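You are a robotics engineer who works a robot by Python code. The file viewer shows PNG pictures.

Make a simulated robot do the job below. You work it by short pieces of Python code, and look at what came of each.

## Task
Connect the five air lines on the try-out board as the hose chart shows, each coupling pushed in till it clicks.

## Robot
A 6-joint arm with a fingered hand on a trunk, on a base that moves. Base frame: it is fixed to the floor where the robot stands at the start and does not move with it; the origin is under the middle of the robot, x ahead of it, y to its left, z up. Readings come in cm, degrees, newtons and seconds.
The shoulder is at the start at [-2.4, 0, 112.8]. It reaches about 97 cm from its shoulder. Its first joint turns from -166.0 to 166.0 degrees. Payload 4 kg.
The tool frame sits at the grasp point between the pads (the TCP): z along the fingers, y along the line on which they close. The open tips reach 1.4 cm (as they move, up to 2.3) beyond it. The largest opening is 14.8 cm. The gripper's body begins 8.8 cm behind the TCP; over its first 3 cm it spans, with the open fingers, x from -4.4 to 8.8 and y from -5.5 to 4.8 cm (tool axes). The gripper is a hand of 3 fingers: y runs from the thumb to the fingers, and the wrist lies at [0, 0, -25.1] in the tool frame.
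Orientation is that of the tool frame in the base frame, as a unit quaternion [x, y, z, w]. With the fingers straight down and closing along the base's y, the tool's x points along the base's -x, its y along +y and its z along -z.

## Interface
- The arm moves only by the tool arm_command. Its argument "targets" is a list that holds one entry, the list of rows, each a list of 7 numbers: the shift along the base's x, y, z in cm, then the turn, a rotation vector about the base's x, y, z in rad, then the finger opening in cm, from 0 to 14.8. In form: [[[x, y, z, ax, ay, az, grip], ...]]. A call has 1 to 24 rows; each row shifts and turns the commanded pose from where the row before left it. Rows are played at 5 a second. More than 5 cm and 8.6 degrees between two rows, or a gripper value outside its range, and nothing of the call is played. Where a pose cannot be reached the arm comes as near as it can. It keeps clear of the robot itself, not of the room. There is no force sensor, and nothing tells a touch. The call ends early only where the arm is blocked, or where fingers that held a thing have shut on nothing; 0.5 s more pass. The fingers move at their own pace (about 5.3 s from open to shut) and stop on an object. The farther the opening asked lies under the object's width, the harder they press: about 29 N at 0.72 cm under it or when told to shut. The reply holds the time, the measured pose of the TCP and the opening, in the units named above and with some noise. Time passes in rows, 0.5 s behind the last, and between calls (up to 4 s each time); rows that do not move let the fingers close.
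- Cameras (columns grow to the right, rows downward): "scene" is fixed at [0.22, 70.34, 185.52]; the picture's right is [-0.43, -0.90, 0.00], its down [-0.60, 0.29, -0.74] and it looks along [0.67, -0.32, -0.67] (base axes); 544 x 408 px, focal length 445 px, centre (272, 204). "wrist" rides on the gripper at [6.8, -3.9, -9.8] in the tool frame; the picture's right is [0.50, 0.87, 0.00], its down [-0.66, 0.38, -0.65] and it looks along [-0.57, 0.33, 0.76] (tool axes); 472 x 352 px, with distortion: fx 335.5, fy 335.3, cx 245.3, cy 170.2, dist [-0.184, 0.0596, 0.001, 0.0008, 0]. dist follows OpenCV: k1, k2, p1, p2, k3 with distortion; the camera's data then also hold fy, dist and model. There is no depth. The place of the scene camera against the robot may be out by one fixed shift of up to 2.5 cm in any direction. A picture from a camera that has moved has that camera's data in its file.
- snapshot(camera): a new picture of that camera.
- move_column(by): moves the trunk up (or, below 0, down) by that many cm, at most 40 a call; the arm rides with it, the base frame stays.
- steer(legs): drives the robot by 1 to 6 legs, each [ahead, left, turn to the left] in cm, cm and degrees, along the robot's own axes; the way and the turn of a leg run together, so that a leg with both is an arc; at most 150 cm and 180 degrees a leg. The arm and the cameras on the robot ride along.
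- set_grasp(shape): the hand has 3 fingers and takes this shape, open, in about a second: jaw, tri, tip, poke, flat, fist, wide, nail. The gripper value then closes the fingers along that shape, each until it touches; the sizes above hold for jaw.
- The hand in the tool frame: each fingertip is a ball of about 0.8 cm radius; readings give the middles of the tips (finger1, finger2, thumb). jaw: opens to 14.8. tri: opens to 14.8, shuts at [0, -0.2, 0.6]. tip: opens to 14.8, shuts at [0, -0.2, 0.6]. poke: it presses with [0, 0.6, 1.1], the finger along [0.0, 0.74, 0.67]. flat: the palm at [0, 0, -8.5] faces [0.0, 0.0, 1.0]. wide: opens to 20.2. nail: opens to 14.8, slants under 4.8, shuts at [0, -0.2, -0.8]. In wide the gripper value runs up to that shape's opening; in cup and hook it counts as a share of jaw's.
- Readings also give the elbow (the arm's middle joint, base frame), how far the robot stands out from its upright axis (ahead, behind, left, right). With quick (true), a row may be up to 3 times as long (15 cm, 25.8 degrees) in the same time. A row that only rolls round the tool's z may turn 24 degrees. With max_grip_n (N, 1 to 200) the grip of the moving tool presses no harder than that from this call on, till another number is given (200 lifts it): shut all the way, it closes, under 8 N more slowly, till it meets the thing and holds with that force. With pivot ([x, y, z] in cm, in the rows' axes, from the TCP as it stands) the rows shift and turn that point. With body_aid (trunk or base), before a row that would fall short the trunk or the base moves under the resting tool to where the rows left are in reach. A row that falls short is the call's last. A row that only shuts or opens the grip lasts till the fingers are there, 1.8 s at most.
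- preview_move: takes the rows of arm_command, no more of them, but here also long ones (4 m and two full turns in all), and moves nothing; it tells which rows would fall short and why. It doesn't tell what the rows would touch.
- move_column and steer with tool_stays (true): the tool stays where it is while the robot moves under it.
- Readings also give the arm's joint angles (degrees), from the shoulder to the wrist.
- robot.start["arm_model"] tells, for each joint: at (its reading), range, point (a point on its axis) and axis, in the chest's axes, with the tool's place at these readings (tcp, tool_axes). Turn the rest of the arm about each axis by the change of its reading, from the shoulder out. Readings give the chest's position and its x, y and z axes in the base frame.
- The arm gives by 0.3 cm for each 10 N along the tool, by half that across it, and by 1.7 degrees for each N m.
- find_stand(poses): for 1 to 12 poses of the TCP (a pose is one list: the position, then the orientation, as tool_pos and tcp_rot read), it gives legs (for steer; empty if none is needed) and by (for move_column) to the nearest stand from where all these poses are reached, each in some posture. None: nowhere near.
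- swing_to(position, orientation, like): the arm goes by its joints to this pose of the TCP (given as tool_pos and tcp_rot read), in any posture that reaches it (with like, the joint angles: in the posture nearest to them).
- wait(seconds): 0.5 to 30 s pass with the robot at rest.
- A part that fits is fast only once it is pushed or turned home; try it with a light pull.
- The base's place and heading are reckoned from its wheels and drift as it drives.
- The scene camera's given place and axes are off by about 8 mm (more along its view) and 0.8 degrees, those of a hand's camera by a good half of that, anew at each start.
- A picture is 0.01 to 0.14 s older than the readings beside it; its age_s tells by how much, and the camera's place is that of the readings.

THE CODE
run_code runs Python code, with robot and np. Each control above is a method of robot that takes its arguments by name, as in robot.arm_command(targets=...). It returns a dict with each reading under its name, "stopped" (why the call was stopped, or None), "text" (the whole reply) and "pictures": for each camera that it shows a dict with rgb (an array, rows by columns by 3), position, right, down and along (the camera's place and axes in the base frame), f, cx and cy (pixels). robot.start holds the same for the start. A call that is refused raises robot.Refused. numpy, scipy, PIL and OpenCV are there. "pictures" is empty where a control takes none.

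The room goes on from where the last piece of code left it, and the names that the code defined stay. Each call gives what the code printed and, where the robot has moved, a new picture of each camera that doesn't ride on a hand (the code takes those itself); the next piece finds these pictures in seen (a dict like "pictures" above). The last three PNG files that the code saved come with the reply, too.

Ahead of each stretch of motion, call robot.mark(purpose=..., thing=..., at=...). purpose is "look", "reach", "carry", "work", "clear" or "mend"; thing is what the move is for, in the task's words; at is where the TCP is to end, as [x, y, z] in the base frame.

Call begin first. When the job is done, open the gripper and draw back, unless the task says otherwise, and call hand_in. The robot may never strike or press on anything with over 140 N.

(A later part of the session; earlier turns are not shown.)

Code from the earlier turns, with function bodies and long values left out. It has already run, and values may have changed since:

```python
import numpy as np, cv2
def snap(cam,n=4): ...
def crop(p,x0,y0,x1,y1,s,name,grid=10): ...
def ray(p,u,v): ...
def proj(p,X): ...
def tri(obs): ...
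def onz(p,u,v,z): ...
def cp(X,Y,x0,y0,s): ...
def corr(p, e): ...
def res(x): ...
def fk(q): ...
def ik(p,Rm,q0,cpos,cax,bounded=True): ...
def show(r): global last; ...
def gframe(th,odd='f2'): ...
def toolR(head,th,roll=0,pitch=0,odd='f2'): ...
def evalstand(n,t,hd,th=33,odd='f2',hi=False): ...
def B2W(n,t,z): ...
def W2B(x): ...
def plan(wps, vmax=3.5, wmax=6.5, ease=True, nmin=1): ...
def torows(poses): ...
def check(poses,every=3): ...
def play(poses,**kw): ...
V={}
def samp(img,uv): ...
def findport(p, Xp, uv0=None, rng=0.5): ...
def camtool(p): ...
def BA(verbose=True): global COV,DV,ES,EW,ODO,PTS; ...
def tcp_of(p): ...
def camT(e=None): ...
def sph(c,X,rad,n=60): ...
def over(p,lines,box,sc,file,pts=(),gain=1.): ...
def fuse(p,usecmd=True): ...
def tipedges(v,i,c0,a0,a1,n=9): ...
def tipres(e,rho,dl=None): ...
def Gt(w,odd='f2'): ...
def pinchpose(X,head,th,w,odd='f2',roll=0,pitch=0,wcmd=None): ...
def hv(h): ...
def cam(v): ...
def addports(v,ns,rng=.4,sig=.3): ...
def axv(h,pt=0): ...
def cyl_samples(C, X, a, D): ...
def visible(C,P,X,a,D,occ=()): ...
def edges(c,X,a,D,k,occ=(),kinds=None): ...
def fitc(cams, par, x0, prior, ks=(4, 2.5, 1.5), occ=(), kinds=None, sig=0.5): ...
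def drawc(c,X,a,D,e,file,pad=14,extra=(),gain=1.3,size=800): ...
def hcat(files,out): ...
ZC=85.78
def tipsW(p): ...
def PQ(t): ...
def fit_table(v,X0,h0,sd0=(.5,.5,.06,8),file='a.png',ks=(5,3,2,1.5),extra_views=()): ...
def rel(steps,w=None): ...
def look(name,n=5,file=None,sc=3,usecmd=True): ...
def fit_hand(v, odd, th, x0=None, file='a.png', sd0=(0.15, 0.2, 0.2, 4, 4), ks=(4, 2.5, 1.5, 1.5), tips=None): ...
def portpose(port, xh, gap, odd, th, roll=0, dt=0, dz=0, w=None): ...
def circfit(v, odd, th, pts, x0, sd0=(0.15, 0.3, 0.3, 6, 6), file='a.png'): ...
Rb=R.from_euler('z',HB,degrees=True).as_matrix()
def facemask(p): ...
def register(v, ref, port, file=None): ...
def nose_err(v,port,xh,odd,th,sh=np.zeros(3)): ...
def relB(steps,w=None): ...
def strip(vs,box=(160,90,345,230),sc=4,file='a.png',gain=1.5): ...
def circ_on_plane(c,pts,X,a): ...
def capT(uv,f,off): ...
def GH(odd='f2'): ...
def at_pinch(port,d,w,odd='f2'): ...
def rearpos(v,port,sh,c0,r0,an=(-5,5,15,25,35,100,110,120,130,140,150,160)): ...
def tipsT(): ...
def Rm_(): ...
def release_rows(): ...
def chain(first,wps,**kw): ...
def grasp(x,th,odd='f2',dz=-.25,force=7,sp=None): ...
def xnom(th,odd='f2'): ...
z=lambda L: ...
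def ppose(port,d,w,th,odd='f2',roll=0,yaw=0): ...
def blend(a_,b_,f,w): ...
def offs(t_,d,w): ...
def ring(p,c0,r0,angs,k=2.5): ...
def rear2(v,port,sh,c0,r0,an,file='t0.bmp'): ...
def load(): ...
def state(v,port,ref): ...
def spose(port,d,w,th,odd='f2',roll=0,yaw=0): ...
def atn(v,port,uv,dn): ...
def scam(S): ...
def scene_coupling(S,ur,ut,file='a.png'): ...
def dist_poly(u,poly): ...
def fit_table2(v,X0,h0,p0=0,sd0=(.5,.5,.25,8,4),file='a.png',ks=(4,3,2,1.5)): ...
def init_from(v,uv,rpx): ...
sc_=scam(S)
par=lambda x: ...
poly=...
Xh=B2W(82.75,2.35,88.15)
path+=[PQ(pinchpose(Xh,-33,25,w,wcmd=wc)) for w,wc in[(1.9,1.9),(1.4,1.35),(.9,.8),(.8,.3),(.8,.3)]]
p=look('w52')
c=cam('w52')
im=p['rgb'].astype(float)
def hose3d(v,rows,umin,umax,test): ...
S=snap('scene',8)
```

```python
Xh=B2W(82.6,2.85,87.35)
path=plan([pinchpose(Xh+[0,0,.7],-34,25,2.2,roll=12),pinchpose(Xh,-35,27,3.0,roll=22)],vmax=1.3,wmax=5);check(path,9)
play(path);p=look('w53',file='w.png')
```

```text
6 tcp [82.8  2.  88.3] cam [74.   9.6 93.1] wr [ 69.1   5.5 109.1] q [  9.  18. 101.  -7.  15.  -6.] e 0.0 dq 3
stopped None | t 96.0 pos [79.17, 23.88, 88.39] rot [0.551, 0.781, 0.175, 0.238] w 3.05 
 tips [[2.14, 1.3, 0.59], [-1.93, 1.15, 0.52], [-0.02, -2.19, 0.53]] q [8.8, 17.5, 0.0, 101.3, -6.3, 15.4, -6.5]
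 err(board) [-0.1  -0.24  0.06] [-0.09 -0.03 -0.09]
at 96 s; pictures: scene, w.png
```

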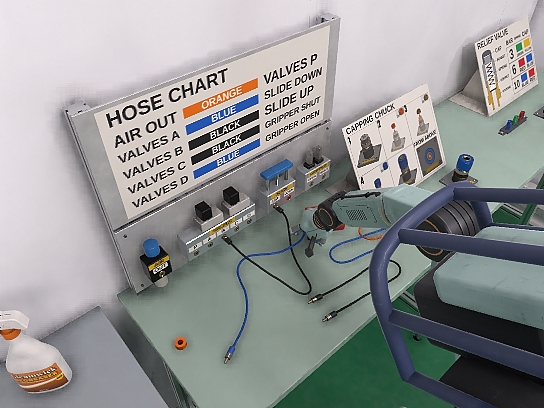

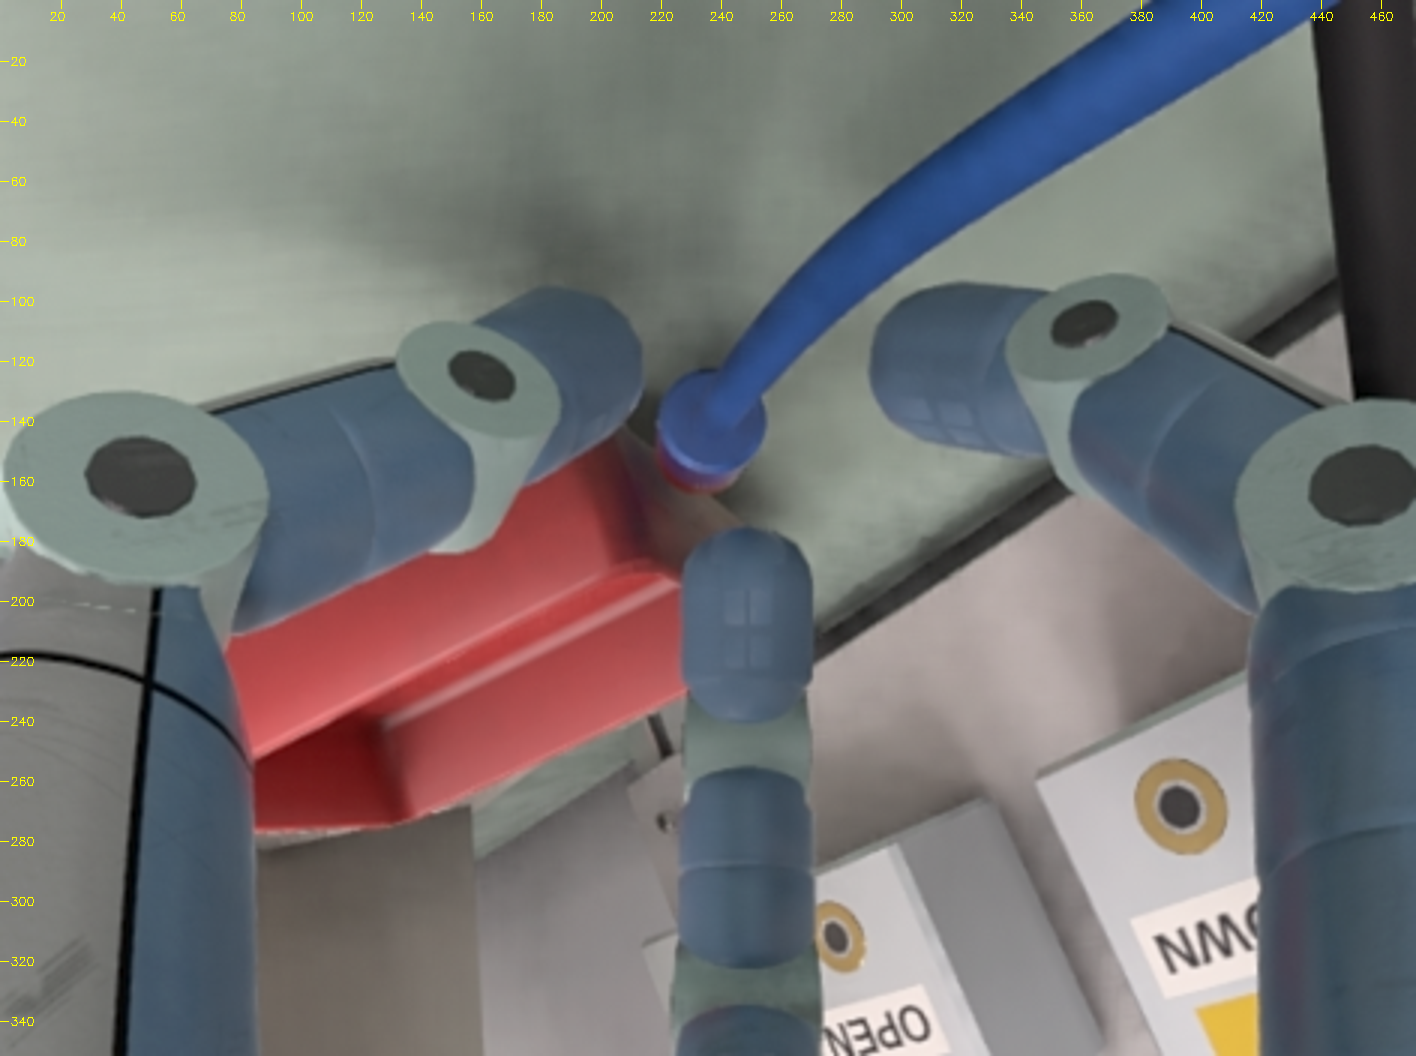

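```python
def hose3d(v,rows,umin,umax,test,wd=.555):
    c=cam(v);im=V[v]['rgb'].astype(float);us=[];ws=[];out=[]
    for v_ in rows:
        f=test(im[v_,umin:umax]);f=np.clip((f-.2*f.max())/(.5*f.max()),0,1);us.append(umin+(f@np.arange(len(f)))/f.sum());ws.append(f.sum())
    sl=np.gradient(us,rows)
    for v_,u,w_,k in zip(rows,us,ws,sl):
        w_/=np.hypot(1,k);o_,d_=ray(c,u,v_);d2=ray(c,u+w_,v_)[1];L=wd/np.linalg.norm(d2-d_);out.append(o_+d_*L);print(v_,round(u),round(w_,1),round(L,1),W2B(out[-1]).round(1))
    return np.array(out)
H=hose3d('w53',list(range(96,122,4)),225,287,lambda a:a[:,2]-a[:,1]);print(W2B(init_from('w53',(237,140.5),18)))
o_,d_=ray(cam('w53'),264,104);Xh=o_+d_*11.3;print(W2B(Xh))
Xh=Xh+[0,0,-.35]+Rb@[.1,.2,0]
path=[PQ(pinchpose(Xh+[0,0,dz],-37,27,w,roll=24,wcmd=wc)) for dz,w,wc in[(.4,2.8,2.9),(0,2.4,2.5),(0,1.9,1.9),(0,1.4,1.35),(0,.9,.8),(0,.8,.3),(0,.8,.3)]]
play(path,max_grip_n=4);p=look('w54');strip(['w53','w54'],box=(150,30,350,230))
```

```text
96 274 23.0 8.3 [80.6  5.2 88.6]
100 272 23.3 8.2 [80.5  5.2 88.7]
104 268 18.9 10.0 [81.8  4.2 87.8]
108 264 17.8 10.6 [82.2  3.8 87.6]
112 260 18.1 10.4 [82.   3.7 87.7]
116 257 16.9 11.1 [82.5  3.2 87.4]
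120 253 16.2 11.6 [82.7  2.8 87.3]
[83.926  0.692 86.653]
[82.693  3.509 87.146]
stopped None | t 98.1 pos [78.63, 25.14, 87.62] rot [0.565, 0.767, 0.187, 0.24] w 0.71 
 tips [[0.81, 0.45, 0.58], [-1.03, 0.76, 0.74], [0.04, -1.19, 0.6]] q [7.3, 17.6, 0.0, 103.4, -12.7, 12.4, 3.1]
 err(board) [-0.2  -0.16  0.09] [-0.06  0.11  0.06]
at 98 s; pictures: scene, a.png
```

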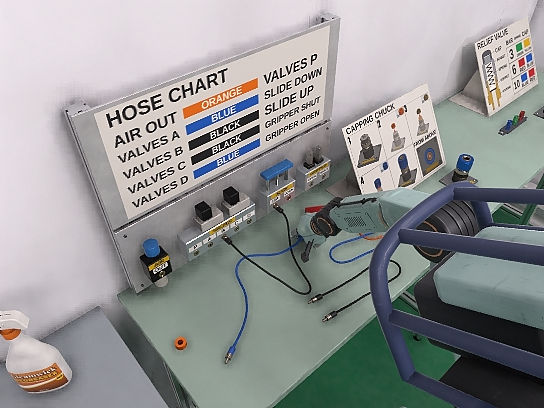

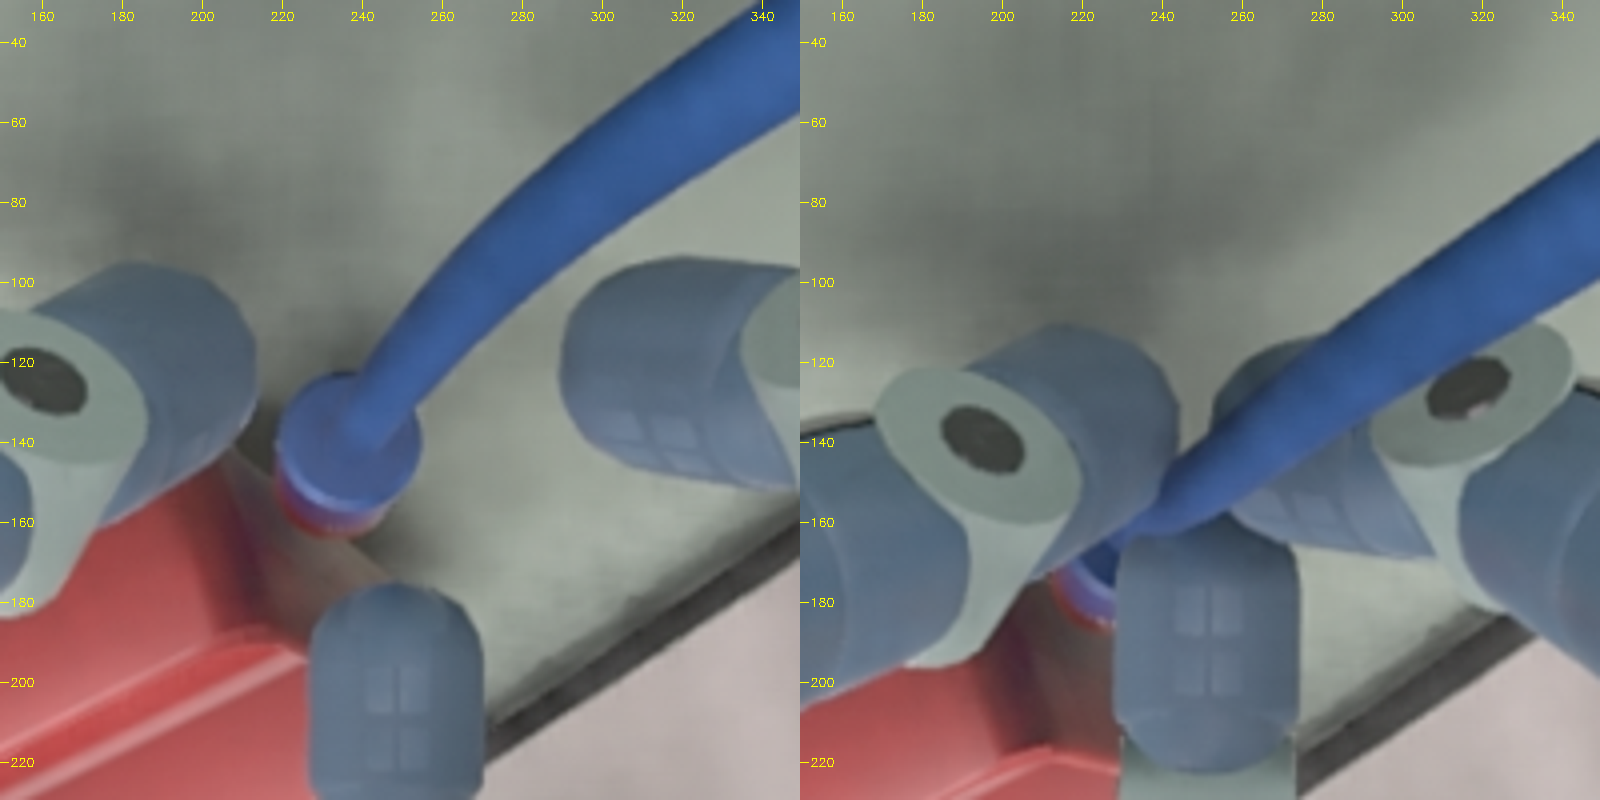

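```python
path=plan([pinchpose(B2W(79,5.6,87.3),-37,29,.8,roll=22,wcmd=.3),pinchpose(B2W(74.3,5.0,86.7),-35,36,.8,roll=6,wcmd=.3)],vmax=1.6,wmax=5)
path=chain(path,[pinchpose(B2W(74.3,5.0,86.6),-35,38,2.4,roll=3),pinchpose(B2W(75.3,4.0,88.3),-32,42,3.8)],vmax=1.5);check(path,3)
play(path);p=look('w55',file='w.png')
```

```text
2 tcp [79.6  5.1 88. ] cam [71.1 13.2 92.5] wr [ 65.6   9.6 108.4] q [  4.  13. 110. -36.  13.  28.] e 0.0 dq 9
5 tcp [76.   5.1 87.9] cam [67.9 13.9 91.7] wr [ 63.9  13.1 108.4] q [ -1.  11. 113. -57.  23.  45.] e 0.0 dq 5
8 tcp [74.3  4.8 87.5] cam [66.4 14.  90.8] wr [ 63.4  15.1 107.7] q [ -3.  11. 115. -63.  30.  48.] e 0.0 dq 1
11 tcp [74.5  4.7 87.7] cam [66.7 14.  90.6] wr [ 63.9  15.9 107.4] q [ -5.  12. 114. -64.  33.  49.] e 0.0 dq 1
14 tcp [75.7  3.6 89.6] cam [67.4 12.7 91.7] wr [ 64.4  15.9 108.3] q [ -5.  12. 112. -68.  35.  47.] e 0.0 dq 1
stopped None | t 101.4 pos [71.88, 23.53, 89.66] rot [0.482, 0.8, -0.004, 0.356] w 3.81 
 tips [[2.3, 1.38, 0.56], [-2.31, 1.32, 0.58], [-0.02, -2.76, 0.64]] q [-4.4, 11.9, 0.0, 112.4, -68.2, 35.1, 47.1]
 err(board) [-0.15 -0.16  0.01] [ 0.39 -0.03 -0.03]
at 101 s; pictures: scene, w.png
```

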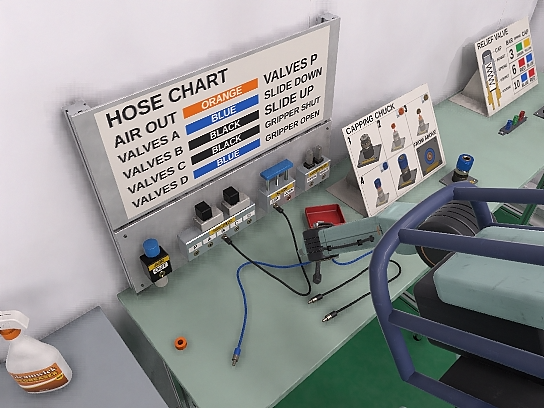

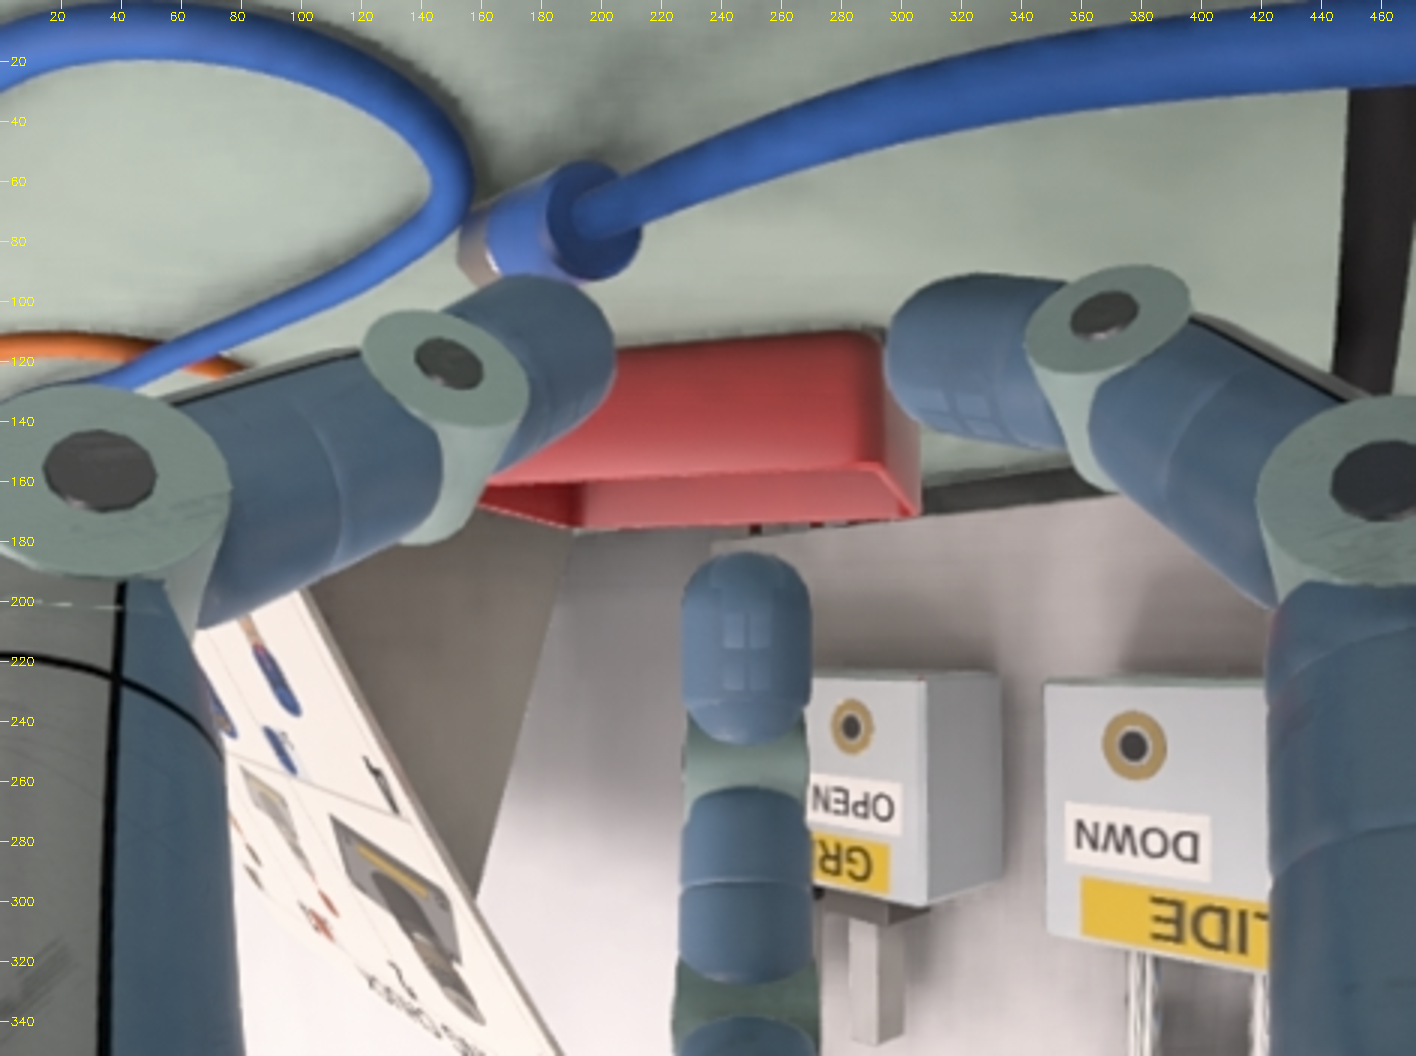

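```python
addports('w55',['DOWN','OPEN']);BA(False)
X0=init_from('w55',(196.5,73.5),20);print(W2B(X0))
x=fit_table2('w55',X0,-68,-3,file='a.png')
TH=45;G=x[:3]+hv(x[3])*.55;G[2]=ZC+.15
path=plan([pinchpose(G+[0,0,1.6],x[3]+6,TH,3.7),pinchpose(G+[0,0,.3],x[3],TH,3.2)],vmax=1.5,wmax=6);check(path,3)
play(path);p=look('w56',file='w.png');x=fit_table2('w56',x[:3],x[3],x[4],file='b.png')
```

```text
DOWN [0.2 0.1] 0.09 | OPEN [ 0.3 -0. ] 0.1 | 
s0 0.2; w0 0.19; w1 0.09; w13 0.04; w2 0.11; w22 0.05; w24 0.01; w3 0.1; w4 0.09; w42 0.05; w47 0.07; w5 0.07; w50 0.08; w55 0.04; w6 0.08; w9 0.09; 
cost 31.573944154565776 286 EW [-0.148 -0.103  0.872] [-0.093  0.009 -0.283] sd [0.027 0.028 0.029] [0.055 0.062 0.052] odo [-0.103 -0.095 -0.008]
board heading 15.591309442398465
[74.28   2.066 86.344]
coupling [74.373  1.962 86.245] heading,pitch [-68.8  -8.4] sd [0.067 0.05  0.041 0.666 0.7  ] rms 0.73 n 31
2 tcp [75.   1.8 89.5] cam [69.  12.6 91.3] wr [ 66.7  16.8 107.8] q [ -5.  15. 108. -64.  46.  53.] e 0.0 dq 4
5 tcp [74.6  0.9 89. ] cam [71.7 13.  90.4] wr [ 70.4  18.1 106.8] q [ -7.  21. 100. -58.  58.  60.] e 0.0 dq 4
7 tcp [74.5  1.  87.5] cam [73.3 13.4 88.9] wr [ 72.7  18.7 105.3] q [ -7.  25.  95. -54.  63.  63.] e 0.0 dq 2
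stopped None | t 103.5 pos [71.33, 20.77, 87.51] rot [0.701, 0.602, -0.126, 0.362] w 3.28 
 tips [[1.96, 1.23, 0.52], [-1.99, 1.08, 0.46], [-0.08, -2.27, 0.45]] q [-6.7, 25.0, 0.0, 95.3, -54.4, 62.8, 63.6]
 err(board) [-0.18 -0.1   0.01] [-0.05 -0.11  0.16]
coupling [74.268  1.581 86.18 ] heading,pitch [-67.6  -8.3] sd [0.041 0.095 0.019 0.176 0.148] rms 0.57 n 48
at 104 s; pictures: scene, a.png, w.png, b.png
```

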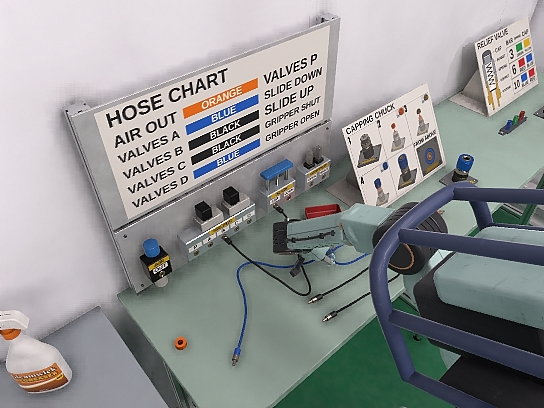

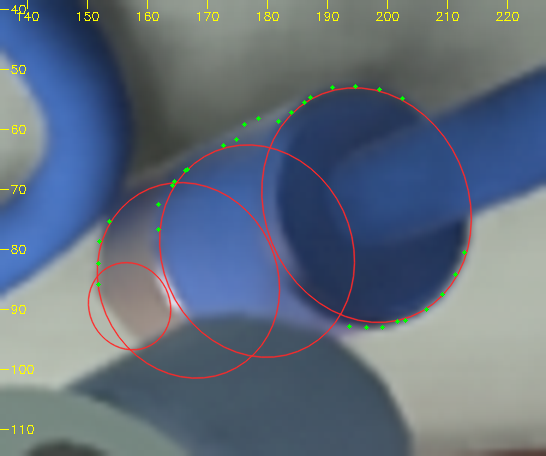

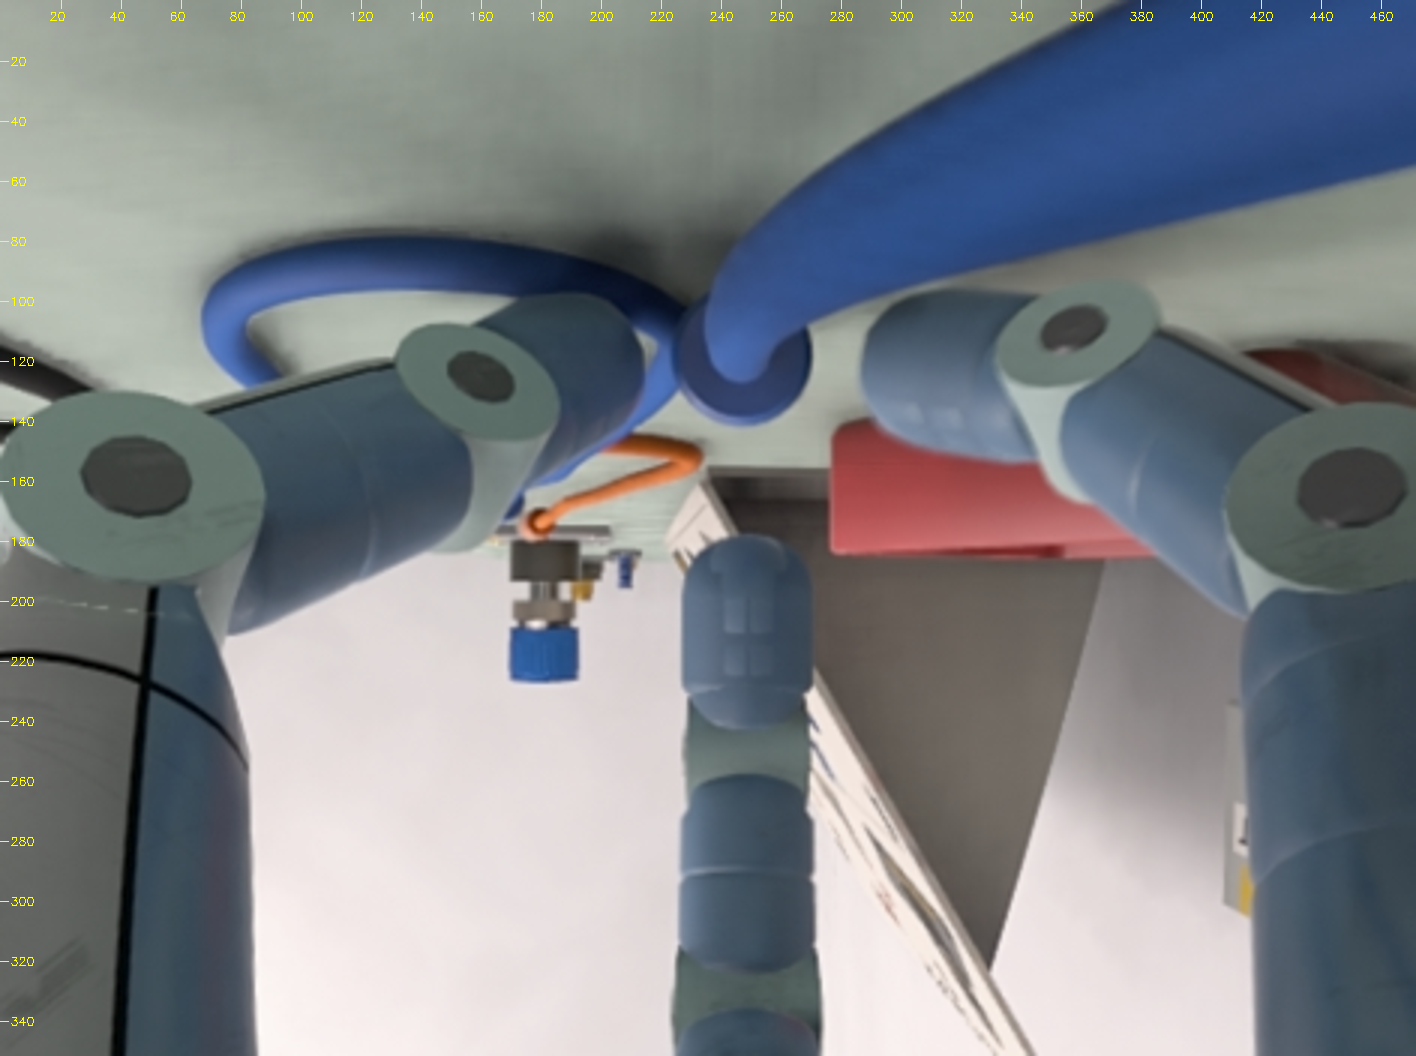

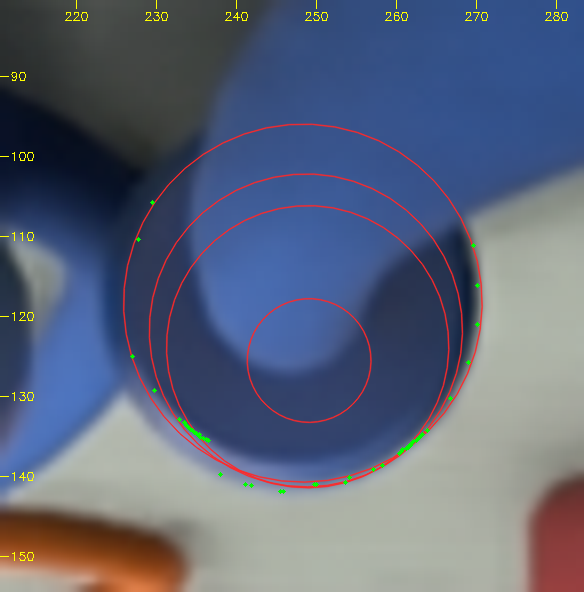

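```python
X0=init_from('w56',(246.7,118),23.5);print(W2B(X0));hc=-69;G=X0+hv(hc)*.6+Rb@[.08,.05,0];G[2]=X0[2]-.09-.17
path=[PQ(pinchpose(G+[0,0,d_],hc,th_,w,wcmd=wc)) for d_,th_,w,wc in[(.1,43,2.8,2.9),(0,41,2.4,2.5),(0,41,2.05,2.1),(0,41,1.9,1.2),(0,41,1.9,1.2)]]
play(path,max_grip_n=7);p=look('w57',usecmd=False);strip(['w56','w57']);print(tipsT())
```

```text
[74.164  2.059 86.282]
stopped None | t 106.7 pos [71.03, 21.02, 87.07] rot [0.712, 0.608, -0.118, 0.33] w 2.24 
 tips [[0.96, 0.8, 0.4], [-0.92, 0.51, 0.19], [0.11, -1.73, 0.39]] q [-5.6, 24.3, 0.0, 94.9, -50.2, 61.0, 60.2]
 err(board) [-0.26 -0.04  0.02] [-0.05  0.11 -0.05]
[[ 0.766  0.713  0.328]
 [-1.07   0.439  0.266]
 [-0.141 -1.748  0.471]]
at 107 s; pictures: scene, a.png
```

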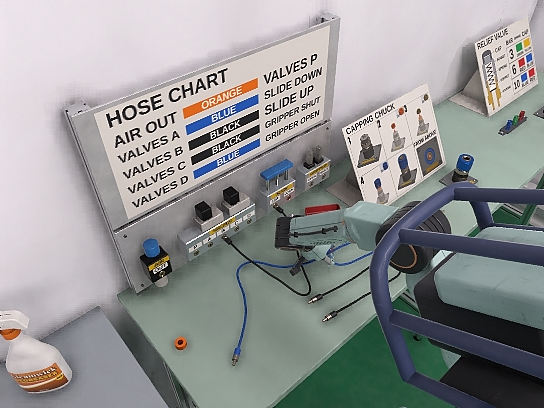

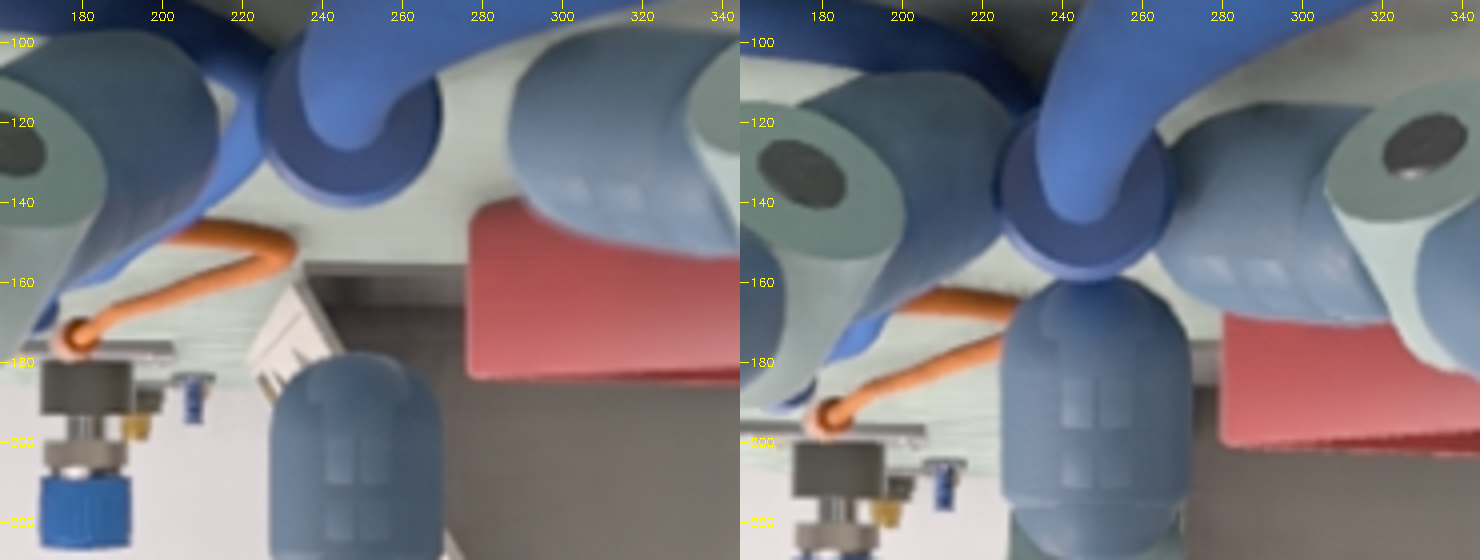

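```python
TH=51;xh=xnom(TH)
robot.mark(purpose='carry',thing='blue air line, coupling for SLIDE DOWN',at=[float(v) for v in portpose('DOWN',xh,0,'f2',TH)[0]])
lift=rel([[0,0,.4],[0,0,.8],[0,0,1.4]])
path=chain(lift,[pinchpose(B2W(76,1.5,93),-45,45,1.6,wcmd=1.2,pitch=4),pinchpose(B2W(81,.8,96),-8,45,1.6,wcmd=1.2,pitch=6),portpose('DOWN',xh,2.0,'f2',TH,dz=2.0)],vmax=2.5,wmax=7);check(path,3)
play(path,max_grip_n=7);p=look('w58');over(p,[],(205,90,295,175),10,'b.png',gain=1.5)
```

```text
2 tcp [74.3  1.2 89.6] cam [73.2 13.5 91.9] wr [ 72.8  17.6 108.6] q [ -6.  23.  94. -49.  63.  58.] e 0.0 dq 1
5 tcp [75.5  1.3 93. ] cam [70.8 12.7 95.2] wr [ 69.2  16.6 111.9] q [ -5.  15. 100. -53.  53.  46.] e 0.0 dq 5
8 tcp [77.6  1.2 95.4] cam [69.3 10.3 97.8] wr [ 66.7  13.2 114.5] q [ -1.  10. 104. -53.  38.  26.] e 0.0 dq 8
11 tcp [80.6  0.8 96.9] cam [69.7  6.5 99.5] wr [ 66.5   8.1 116.3] q [  6.   8. 103. -33.  24. -12.] e 0.0 dq 16
13 tcp [83.   0.5 97.1] cam [71.   3.7 98.9] wr [ 66.3   4.8 115.4] q [ 10.  10. 103.  -6.  13. -49.] e 0.0 dq 20
14 tcp [84.4  0.4 97.2] cam [72.1  2.3 98.3] wr [ 66.4   3.  114.5] q [ 12.  11. 103.  28.  10. -88.] e 0.0 dq 39
15 tcp [86.   0.2 97.2] cam [73.4  0.9 97.6] wr [ 66.9   1.1 113.5] q [  15.   13.  101.   65.   12. -130.] e 0.0 dq 42
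16 tcp [86.8  0.1 97.2] cam [74.2  0.1 97.3] wr [ 67.3   0.1 113. ] q [  16.   14.  100.   76.   14. -143.] e 0.0 dq 13
stopped None | t 110.7 pos [83.41, 23.11, 97.16] rot [0.116, 0.896, 0.165, 0.396] w 1.79 
 tips [[0.92, 0.74, 0.39], [-0.89, 0.55, 0.28], [0.02, -1.63, 0.55]] q [15.9, 13.7, 0.0, 100.6, 74.8, 14.4, -141.6]
 err(board) [-0.22 -0.21 -0.07] [-0.   0.2 -0.3]
at 111 s; pictures: scene, b.png
```

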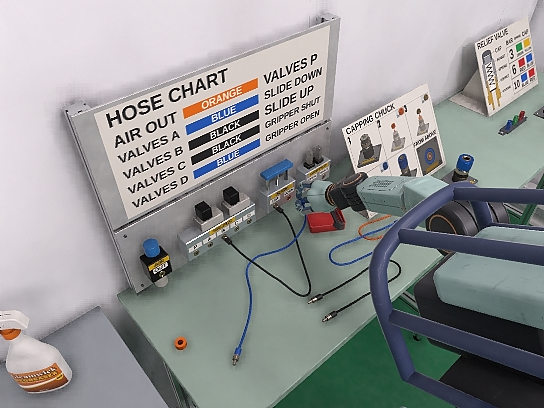

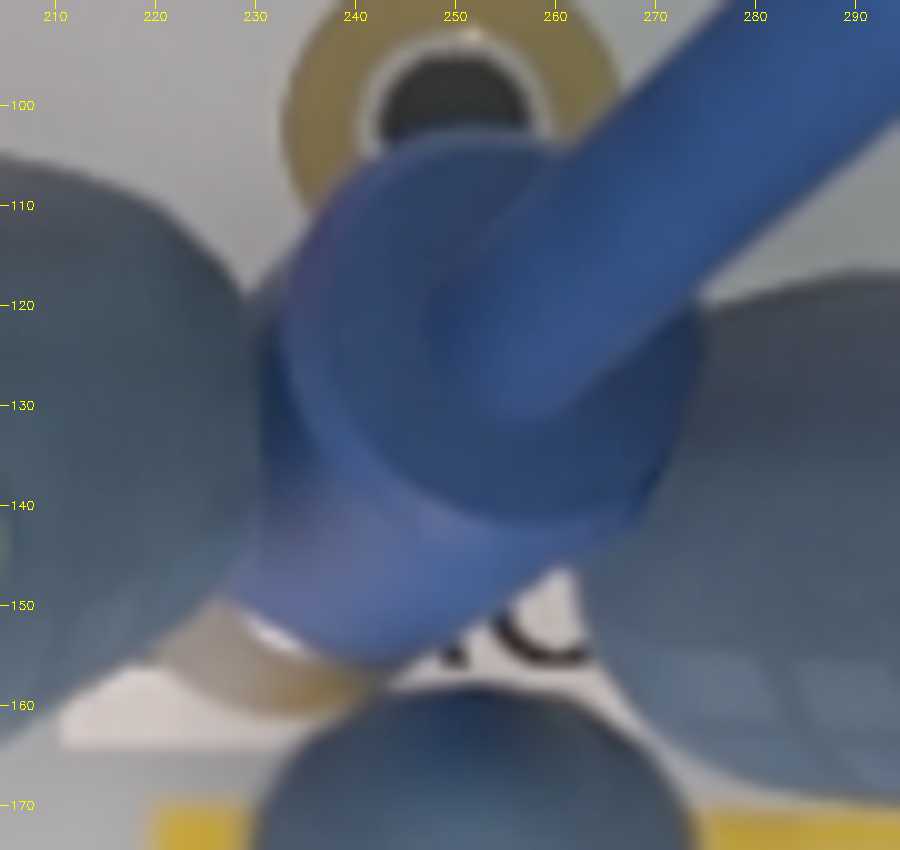

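```python
xh=circfit('w58','f2',TH,{(0,.745):z([(490,128),(420,136),(365,162),(312,215),(565,143),(700,295),(707,345),(640,520)]),
 (2.83,.735):z([(160,665),(205,697),(260,716),(320,717),(365,703)]),(1.62,.745):z([(225,595),(265,625),(320,657),(380,669)])},np.r_[xh[:3],-15,10],sd0=(.15,.3,.3,15,15),file='c.png')
xa=fit_hand('w58','f2',TH,xh,'t0.bmp',ks=(1.5,1.5));xh=(xh+xa)/2
path=plan([portpose('DOWN',xh,1.5,'f2',TH,dz=.6),portpose('DOWN',xh,.5,'f2',TH,dt=.12)],vmax=1.,wmax=4);check(path,9)
play(path,max_grip_n=8);p=look('w59');sh=register('w59','w58','DOWN');over(p,[],(205,90,295,175),10,'b.png',gain=1.5)
xa=fit_hand('w59','f2',TH,xh,'a.png',ks=(3,2,1.5));e=nose_err('w59','DOWN',xh,'f2',TH,sh);e=nose_err('w59','DOWN',xa,'f2',TH,sh)
```

```text
in hand [ -0.663   0.152  -1.183 -16.832  10.979] nose [ 3.095 -0.985 -0.422] res [ 0.1 -0.1 -0.2 -0.1  0.7  0.1 -0.6 -0.1  0.2 -0.1 -0.2 -0.2 -0.1 -0.  -0.7  0.4  1.1 -0.2  0.5 -0.6 -0.1  0.1]
in hand [ -0.564   0.177  -1.208 -17.926  11.419] sd [0.074 0.014 0.015 0.508 0.439] rms 0.58 n 30 
 tips [[0.6, 0.92, 0.63], [1.44, -0.15, 1.84], [0.47, -1.58, 0.21]] nose [ 3.167 -1.03  -0.416]
7 tcp [88.5  0.3 95.3] cam [76.8 -3.5 97.7] wr [ 73.3  -5.6 114.4] q [  20.   24.   82.   48.   40. -126.] e 0.0 dq 1
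stopped None | t 114.5 pos [85.04, 23.86, 95.13] rot [-0.01, 0.938, 0.202, 0.28] w 1.84 
 tips [[0.98, 0.9, 0.39], [-1.03, 0.67, 0.39], [0.02, -1.63, 0.55]] q [20.2, 23.5, 0.0, 82.2, 48.0, 39.8, -125.9]
 err(board) [-0.17 -0.08 -0.13] [ 0.04  0.02 -0.16]
face shift [ 0.011  0.012 -0.025] corr 0.91 n 3196
in hand [ -0.489   0.185  -1.283 -18.851  13.871] sd [0.065 0.014 0.014 0.381 0.343] rms 0.56 n 34 
 tips [[0.54, 1.08, 0.73], [1.56, -0.12, 1.99], [0.39, -1.59, 0.29]] nose [ 3.186 -1.069 -0.324]
nose - port (n,t,z) [-0.577  0.025  0.017] yaw,pitch [-0.2  0.1]
nose - port (n,t,z) [-0.489 -0.019  0.099] yaw,pitch [-1.6  2.8]
at 115 s; pictures: scene, c.png, b.png, a.png
```

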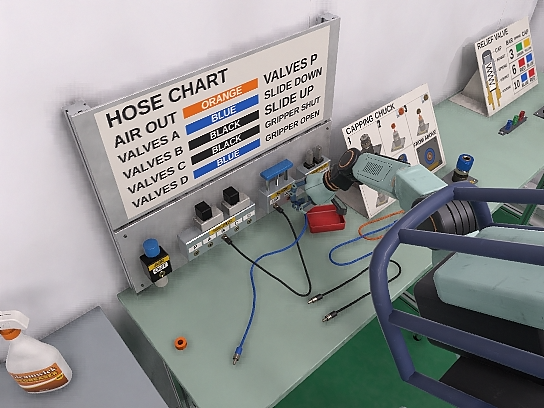

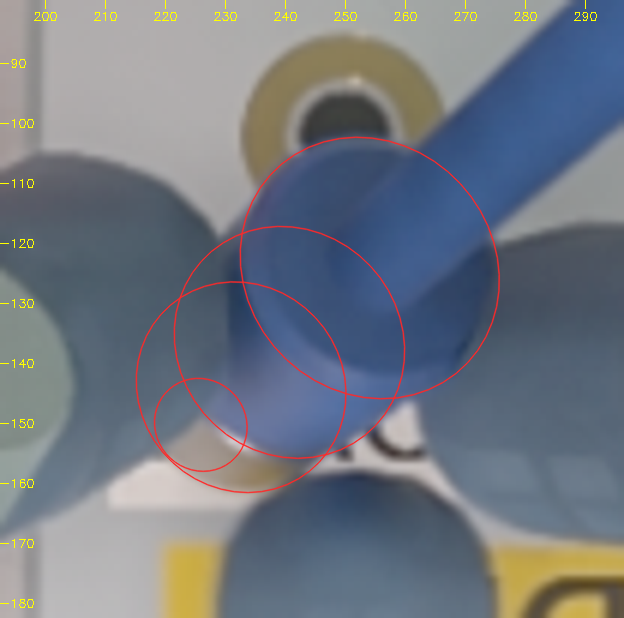

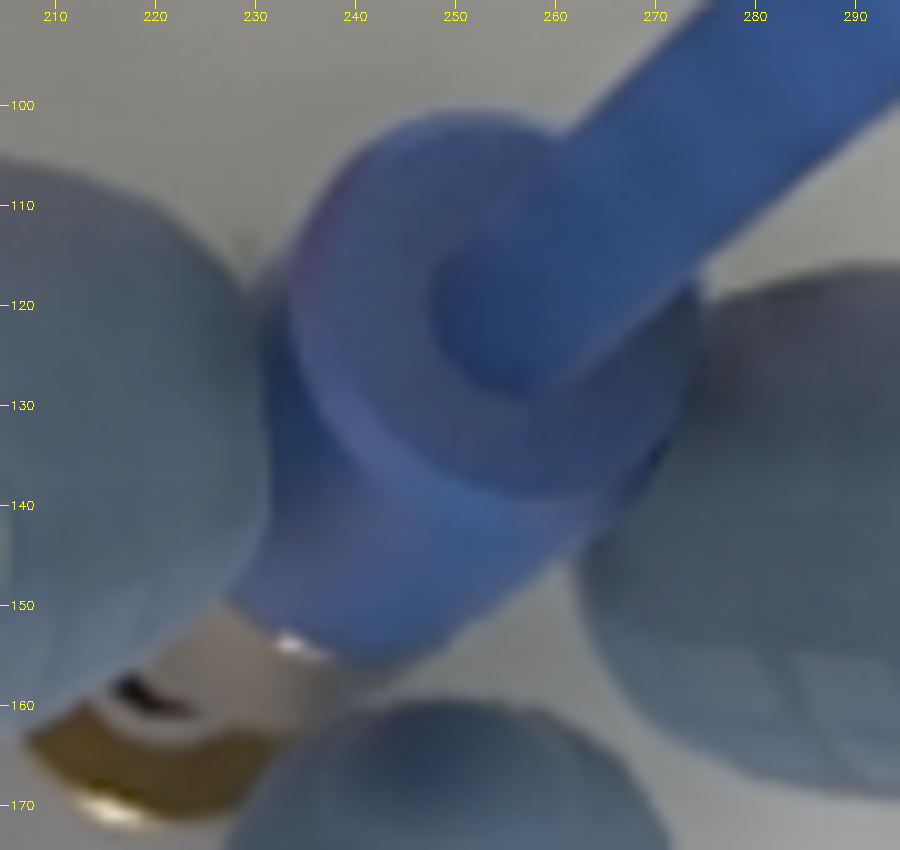

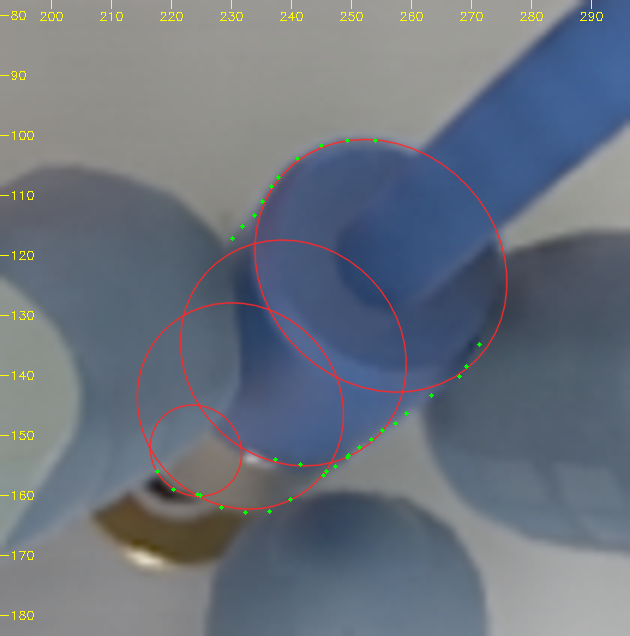

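```python
xh=xa.copy()
robot.mark(purpose='work',thing='blue air line, coupling into SLIDE DOWN',at=[float(v) for v in spose('DOWN',[-3.6,0,.15],1,52)[0]])
play(relB([[.25,.03,-.1],[.3,0,0],[.27,0,0]]));sh=state('w60','DOWN','w59');strip(['w59','w60'])
xa=fit_hand('w60','f2',TH,xh,'b.png',ks=(3,2,1.5));e=nose_err('w60','DOWN',xa,'f2',TH,sh)
```

```text
stopped None | t 115.7 pos [85.8, 24.05, 95.17] rot [-0.01, 0.938, 0.202, 0.281] w 1.62 
 tips [[0.92, 0.84, 0.39], [-0.86, 0.45, 0.3], [0.05, -1.53, 0.48]] q [19.9, 24.6, 0.0, 80.2, 47.1, 40.2, -124.7]
 err(board) [-0.2  -0.13  0.01] [ 0.01 -0.09 -0.18]
face shift [-0.049  0.005 -0.006] corr 0.98 n 11137
tcp-port [-2.99   0.043  0.998] actual-cmd [-0.115 -0.133  0.049] load 1 
tips [[-3.49, 1.09, 0.54], [-2.28, 0.23, 1.44], [-3.02, -1.32, 0.14]]
in hand [ -0.405   0.275  -1.419 -23.166  15.202] sd [0.12  0.033 0.031 0.864 0.689] rms 0.65 n 20 
 tips [[0.47, 0.91, 0.88], [1.25, -0.31, 1.98], [0.27, -1.57, 0.49]] nose [ 3.144 -1.244 -0.37 ]
nose - port (n,t,z) [ 0.298 -0.22  -0.007] yaw,pitch [-5.8  4.2]
at 116 s; pictures: scene, a.png, b.png
```

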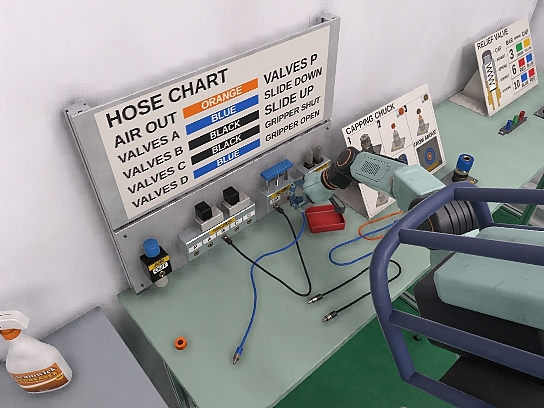

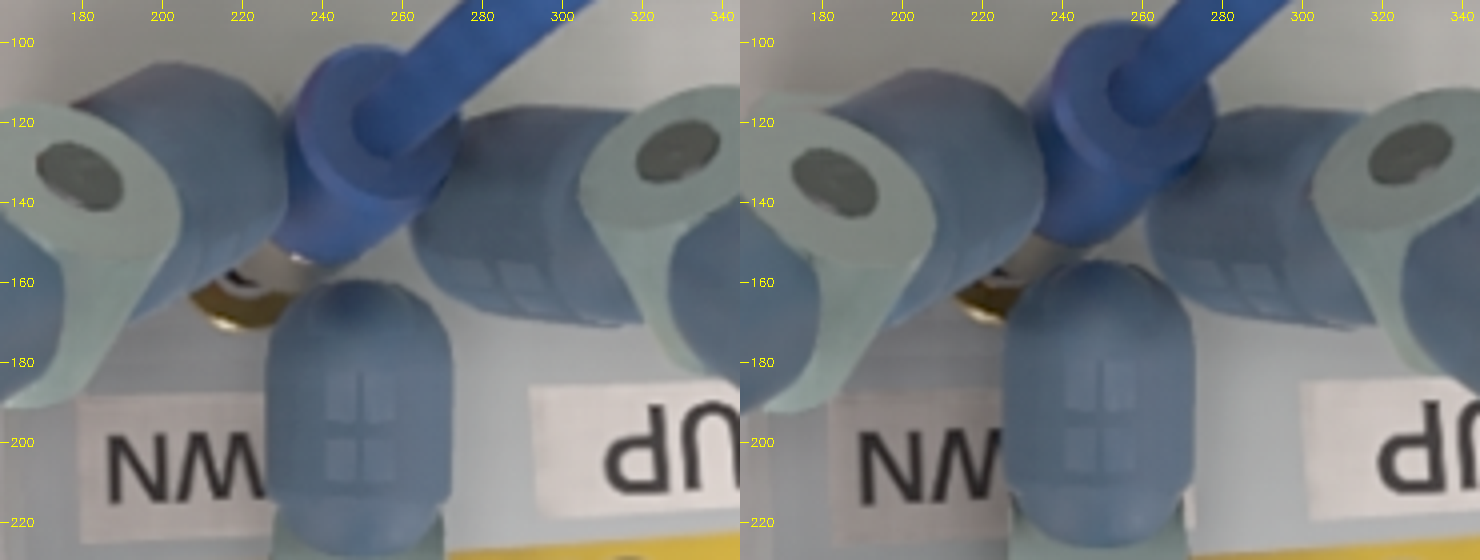

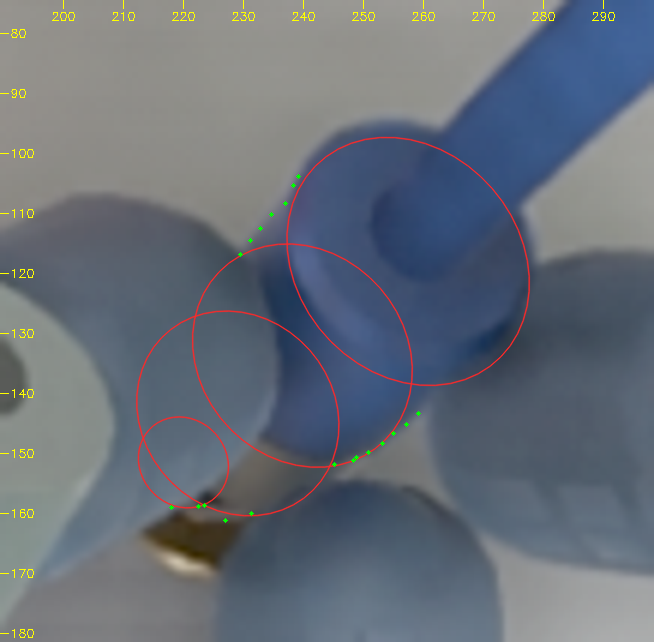

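```python
import inspect
look('w61')
strip(['w59','w61'],(205,85,300,185),8,'a.png',gain=1.7)
strip(['w58','w59','w61'],(140,60,360,260),3,'b.png',gain=1.3)
```

```text
at 116 s; pictures: a.png, b.png
```

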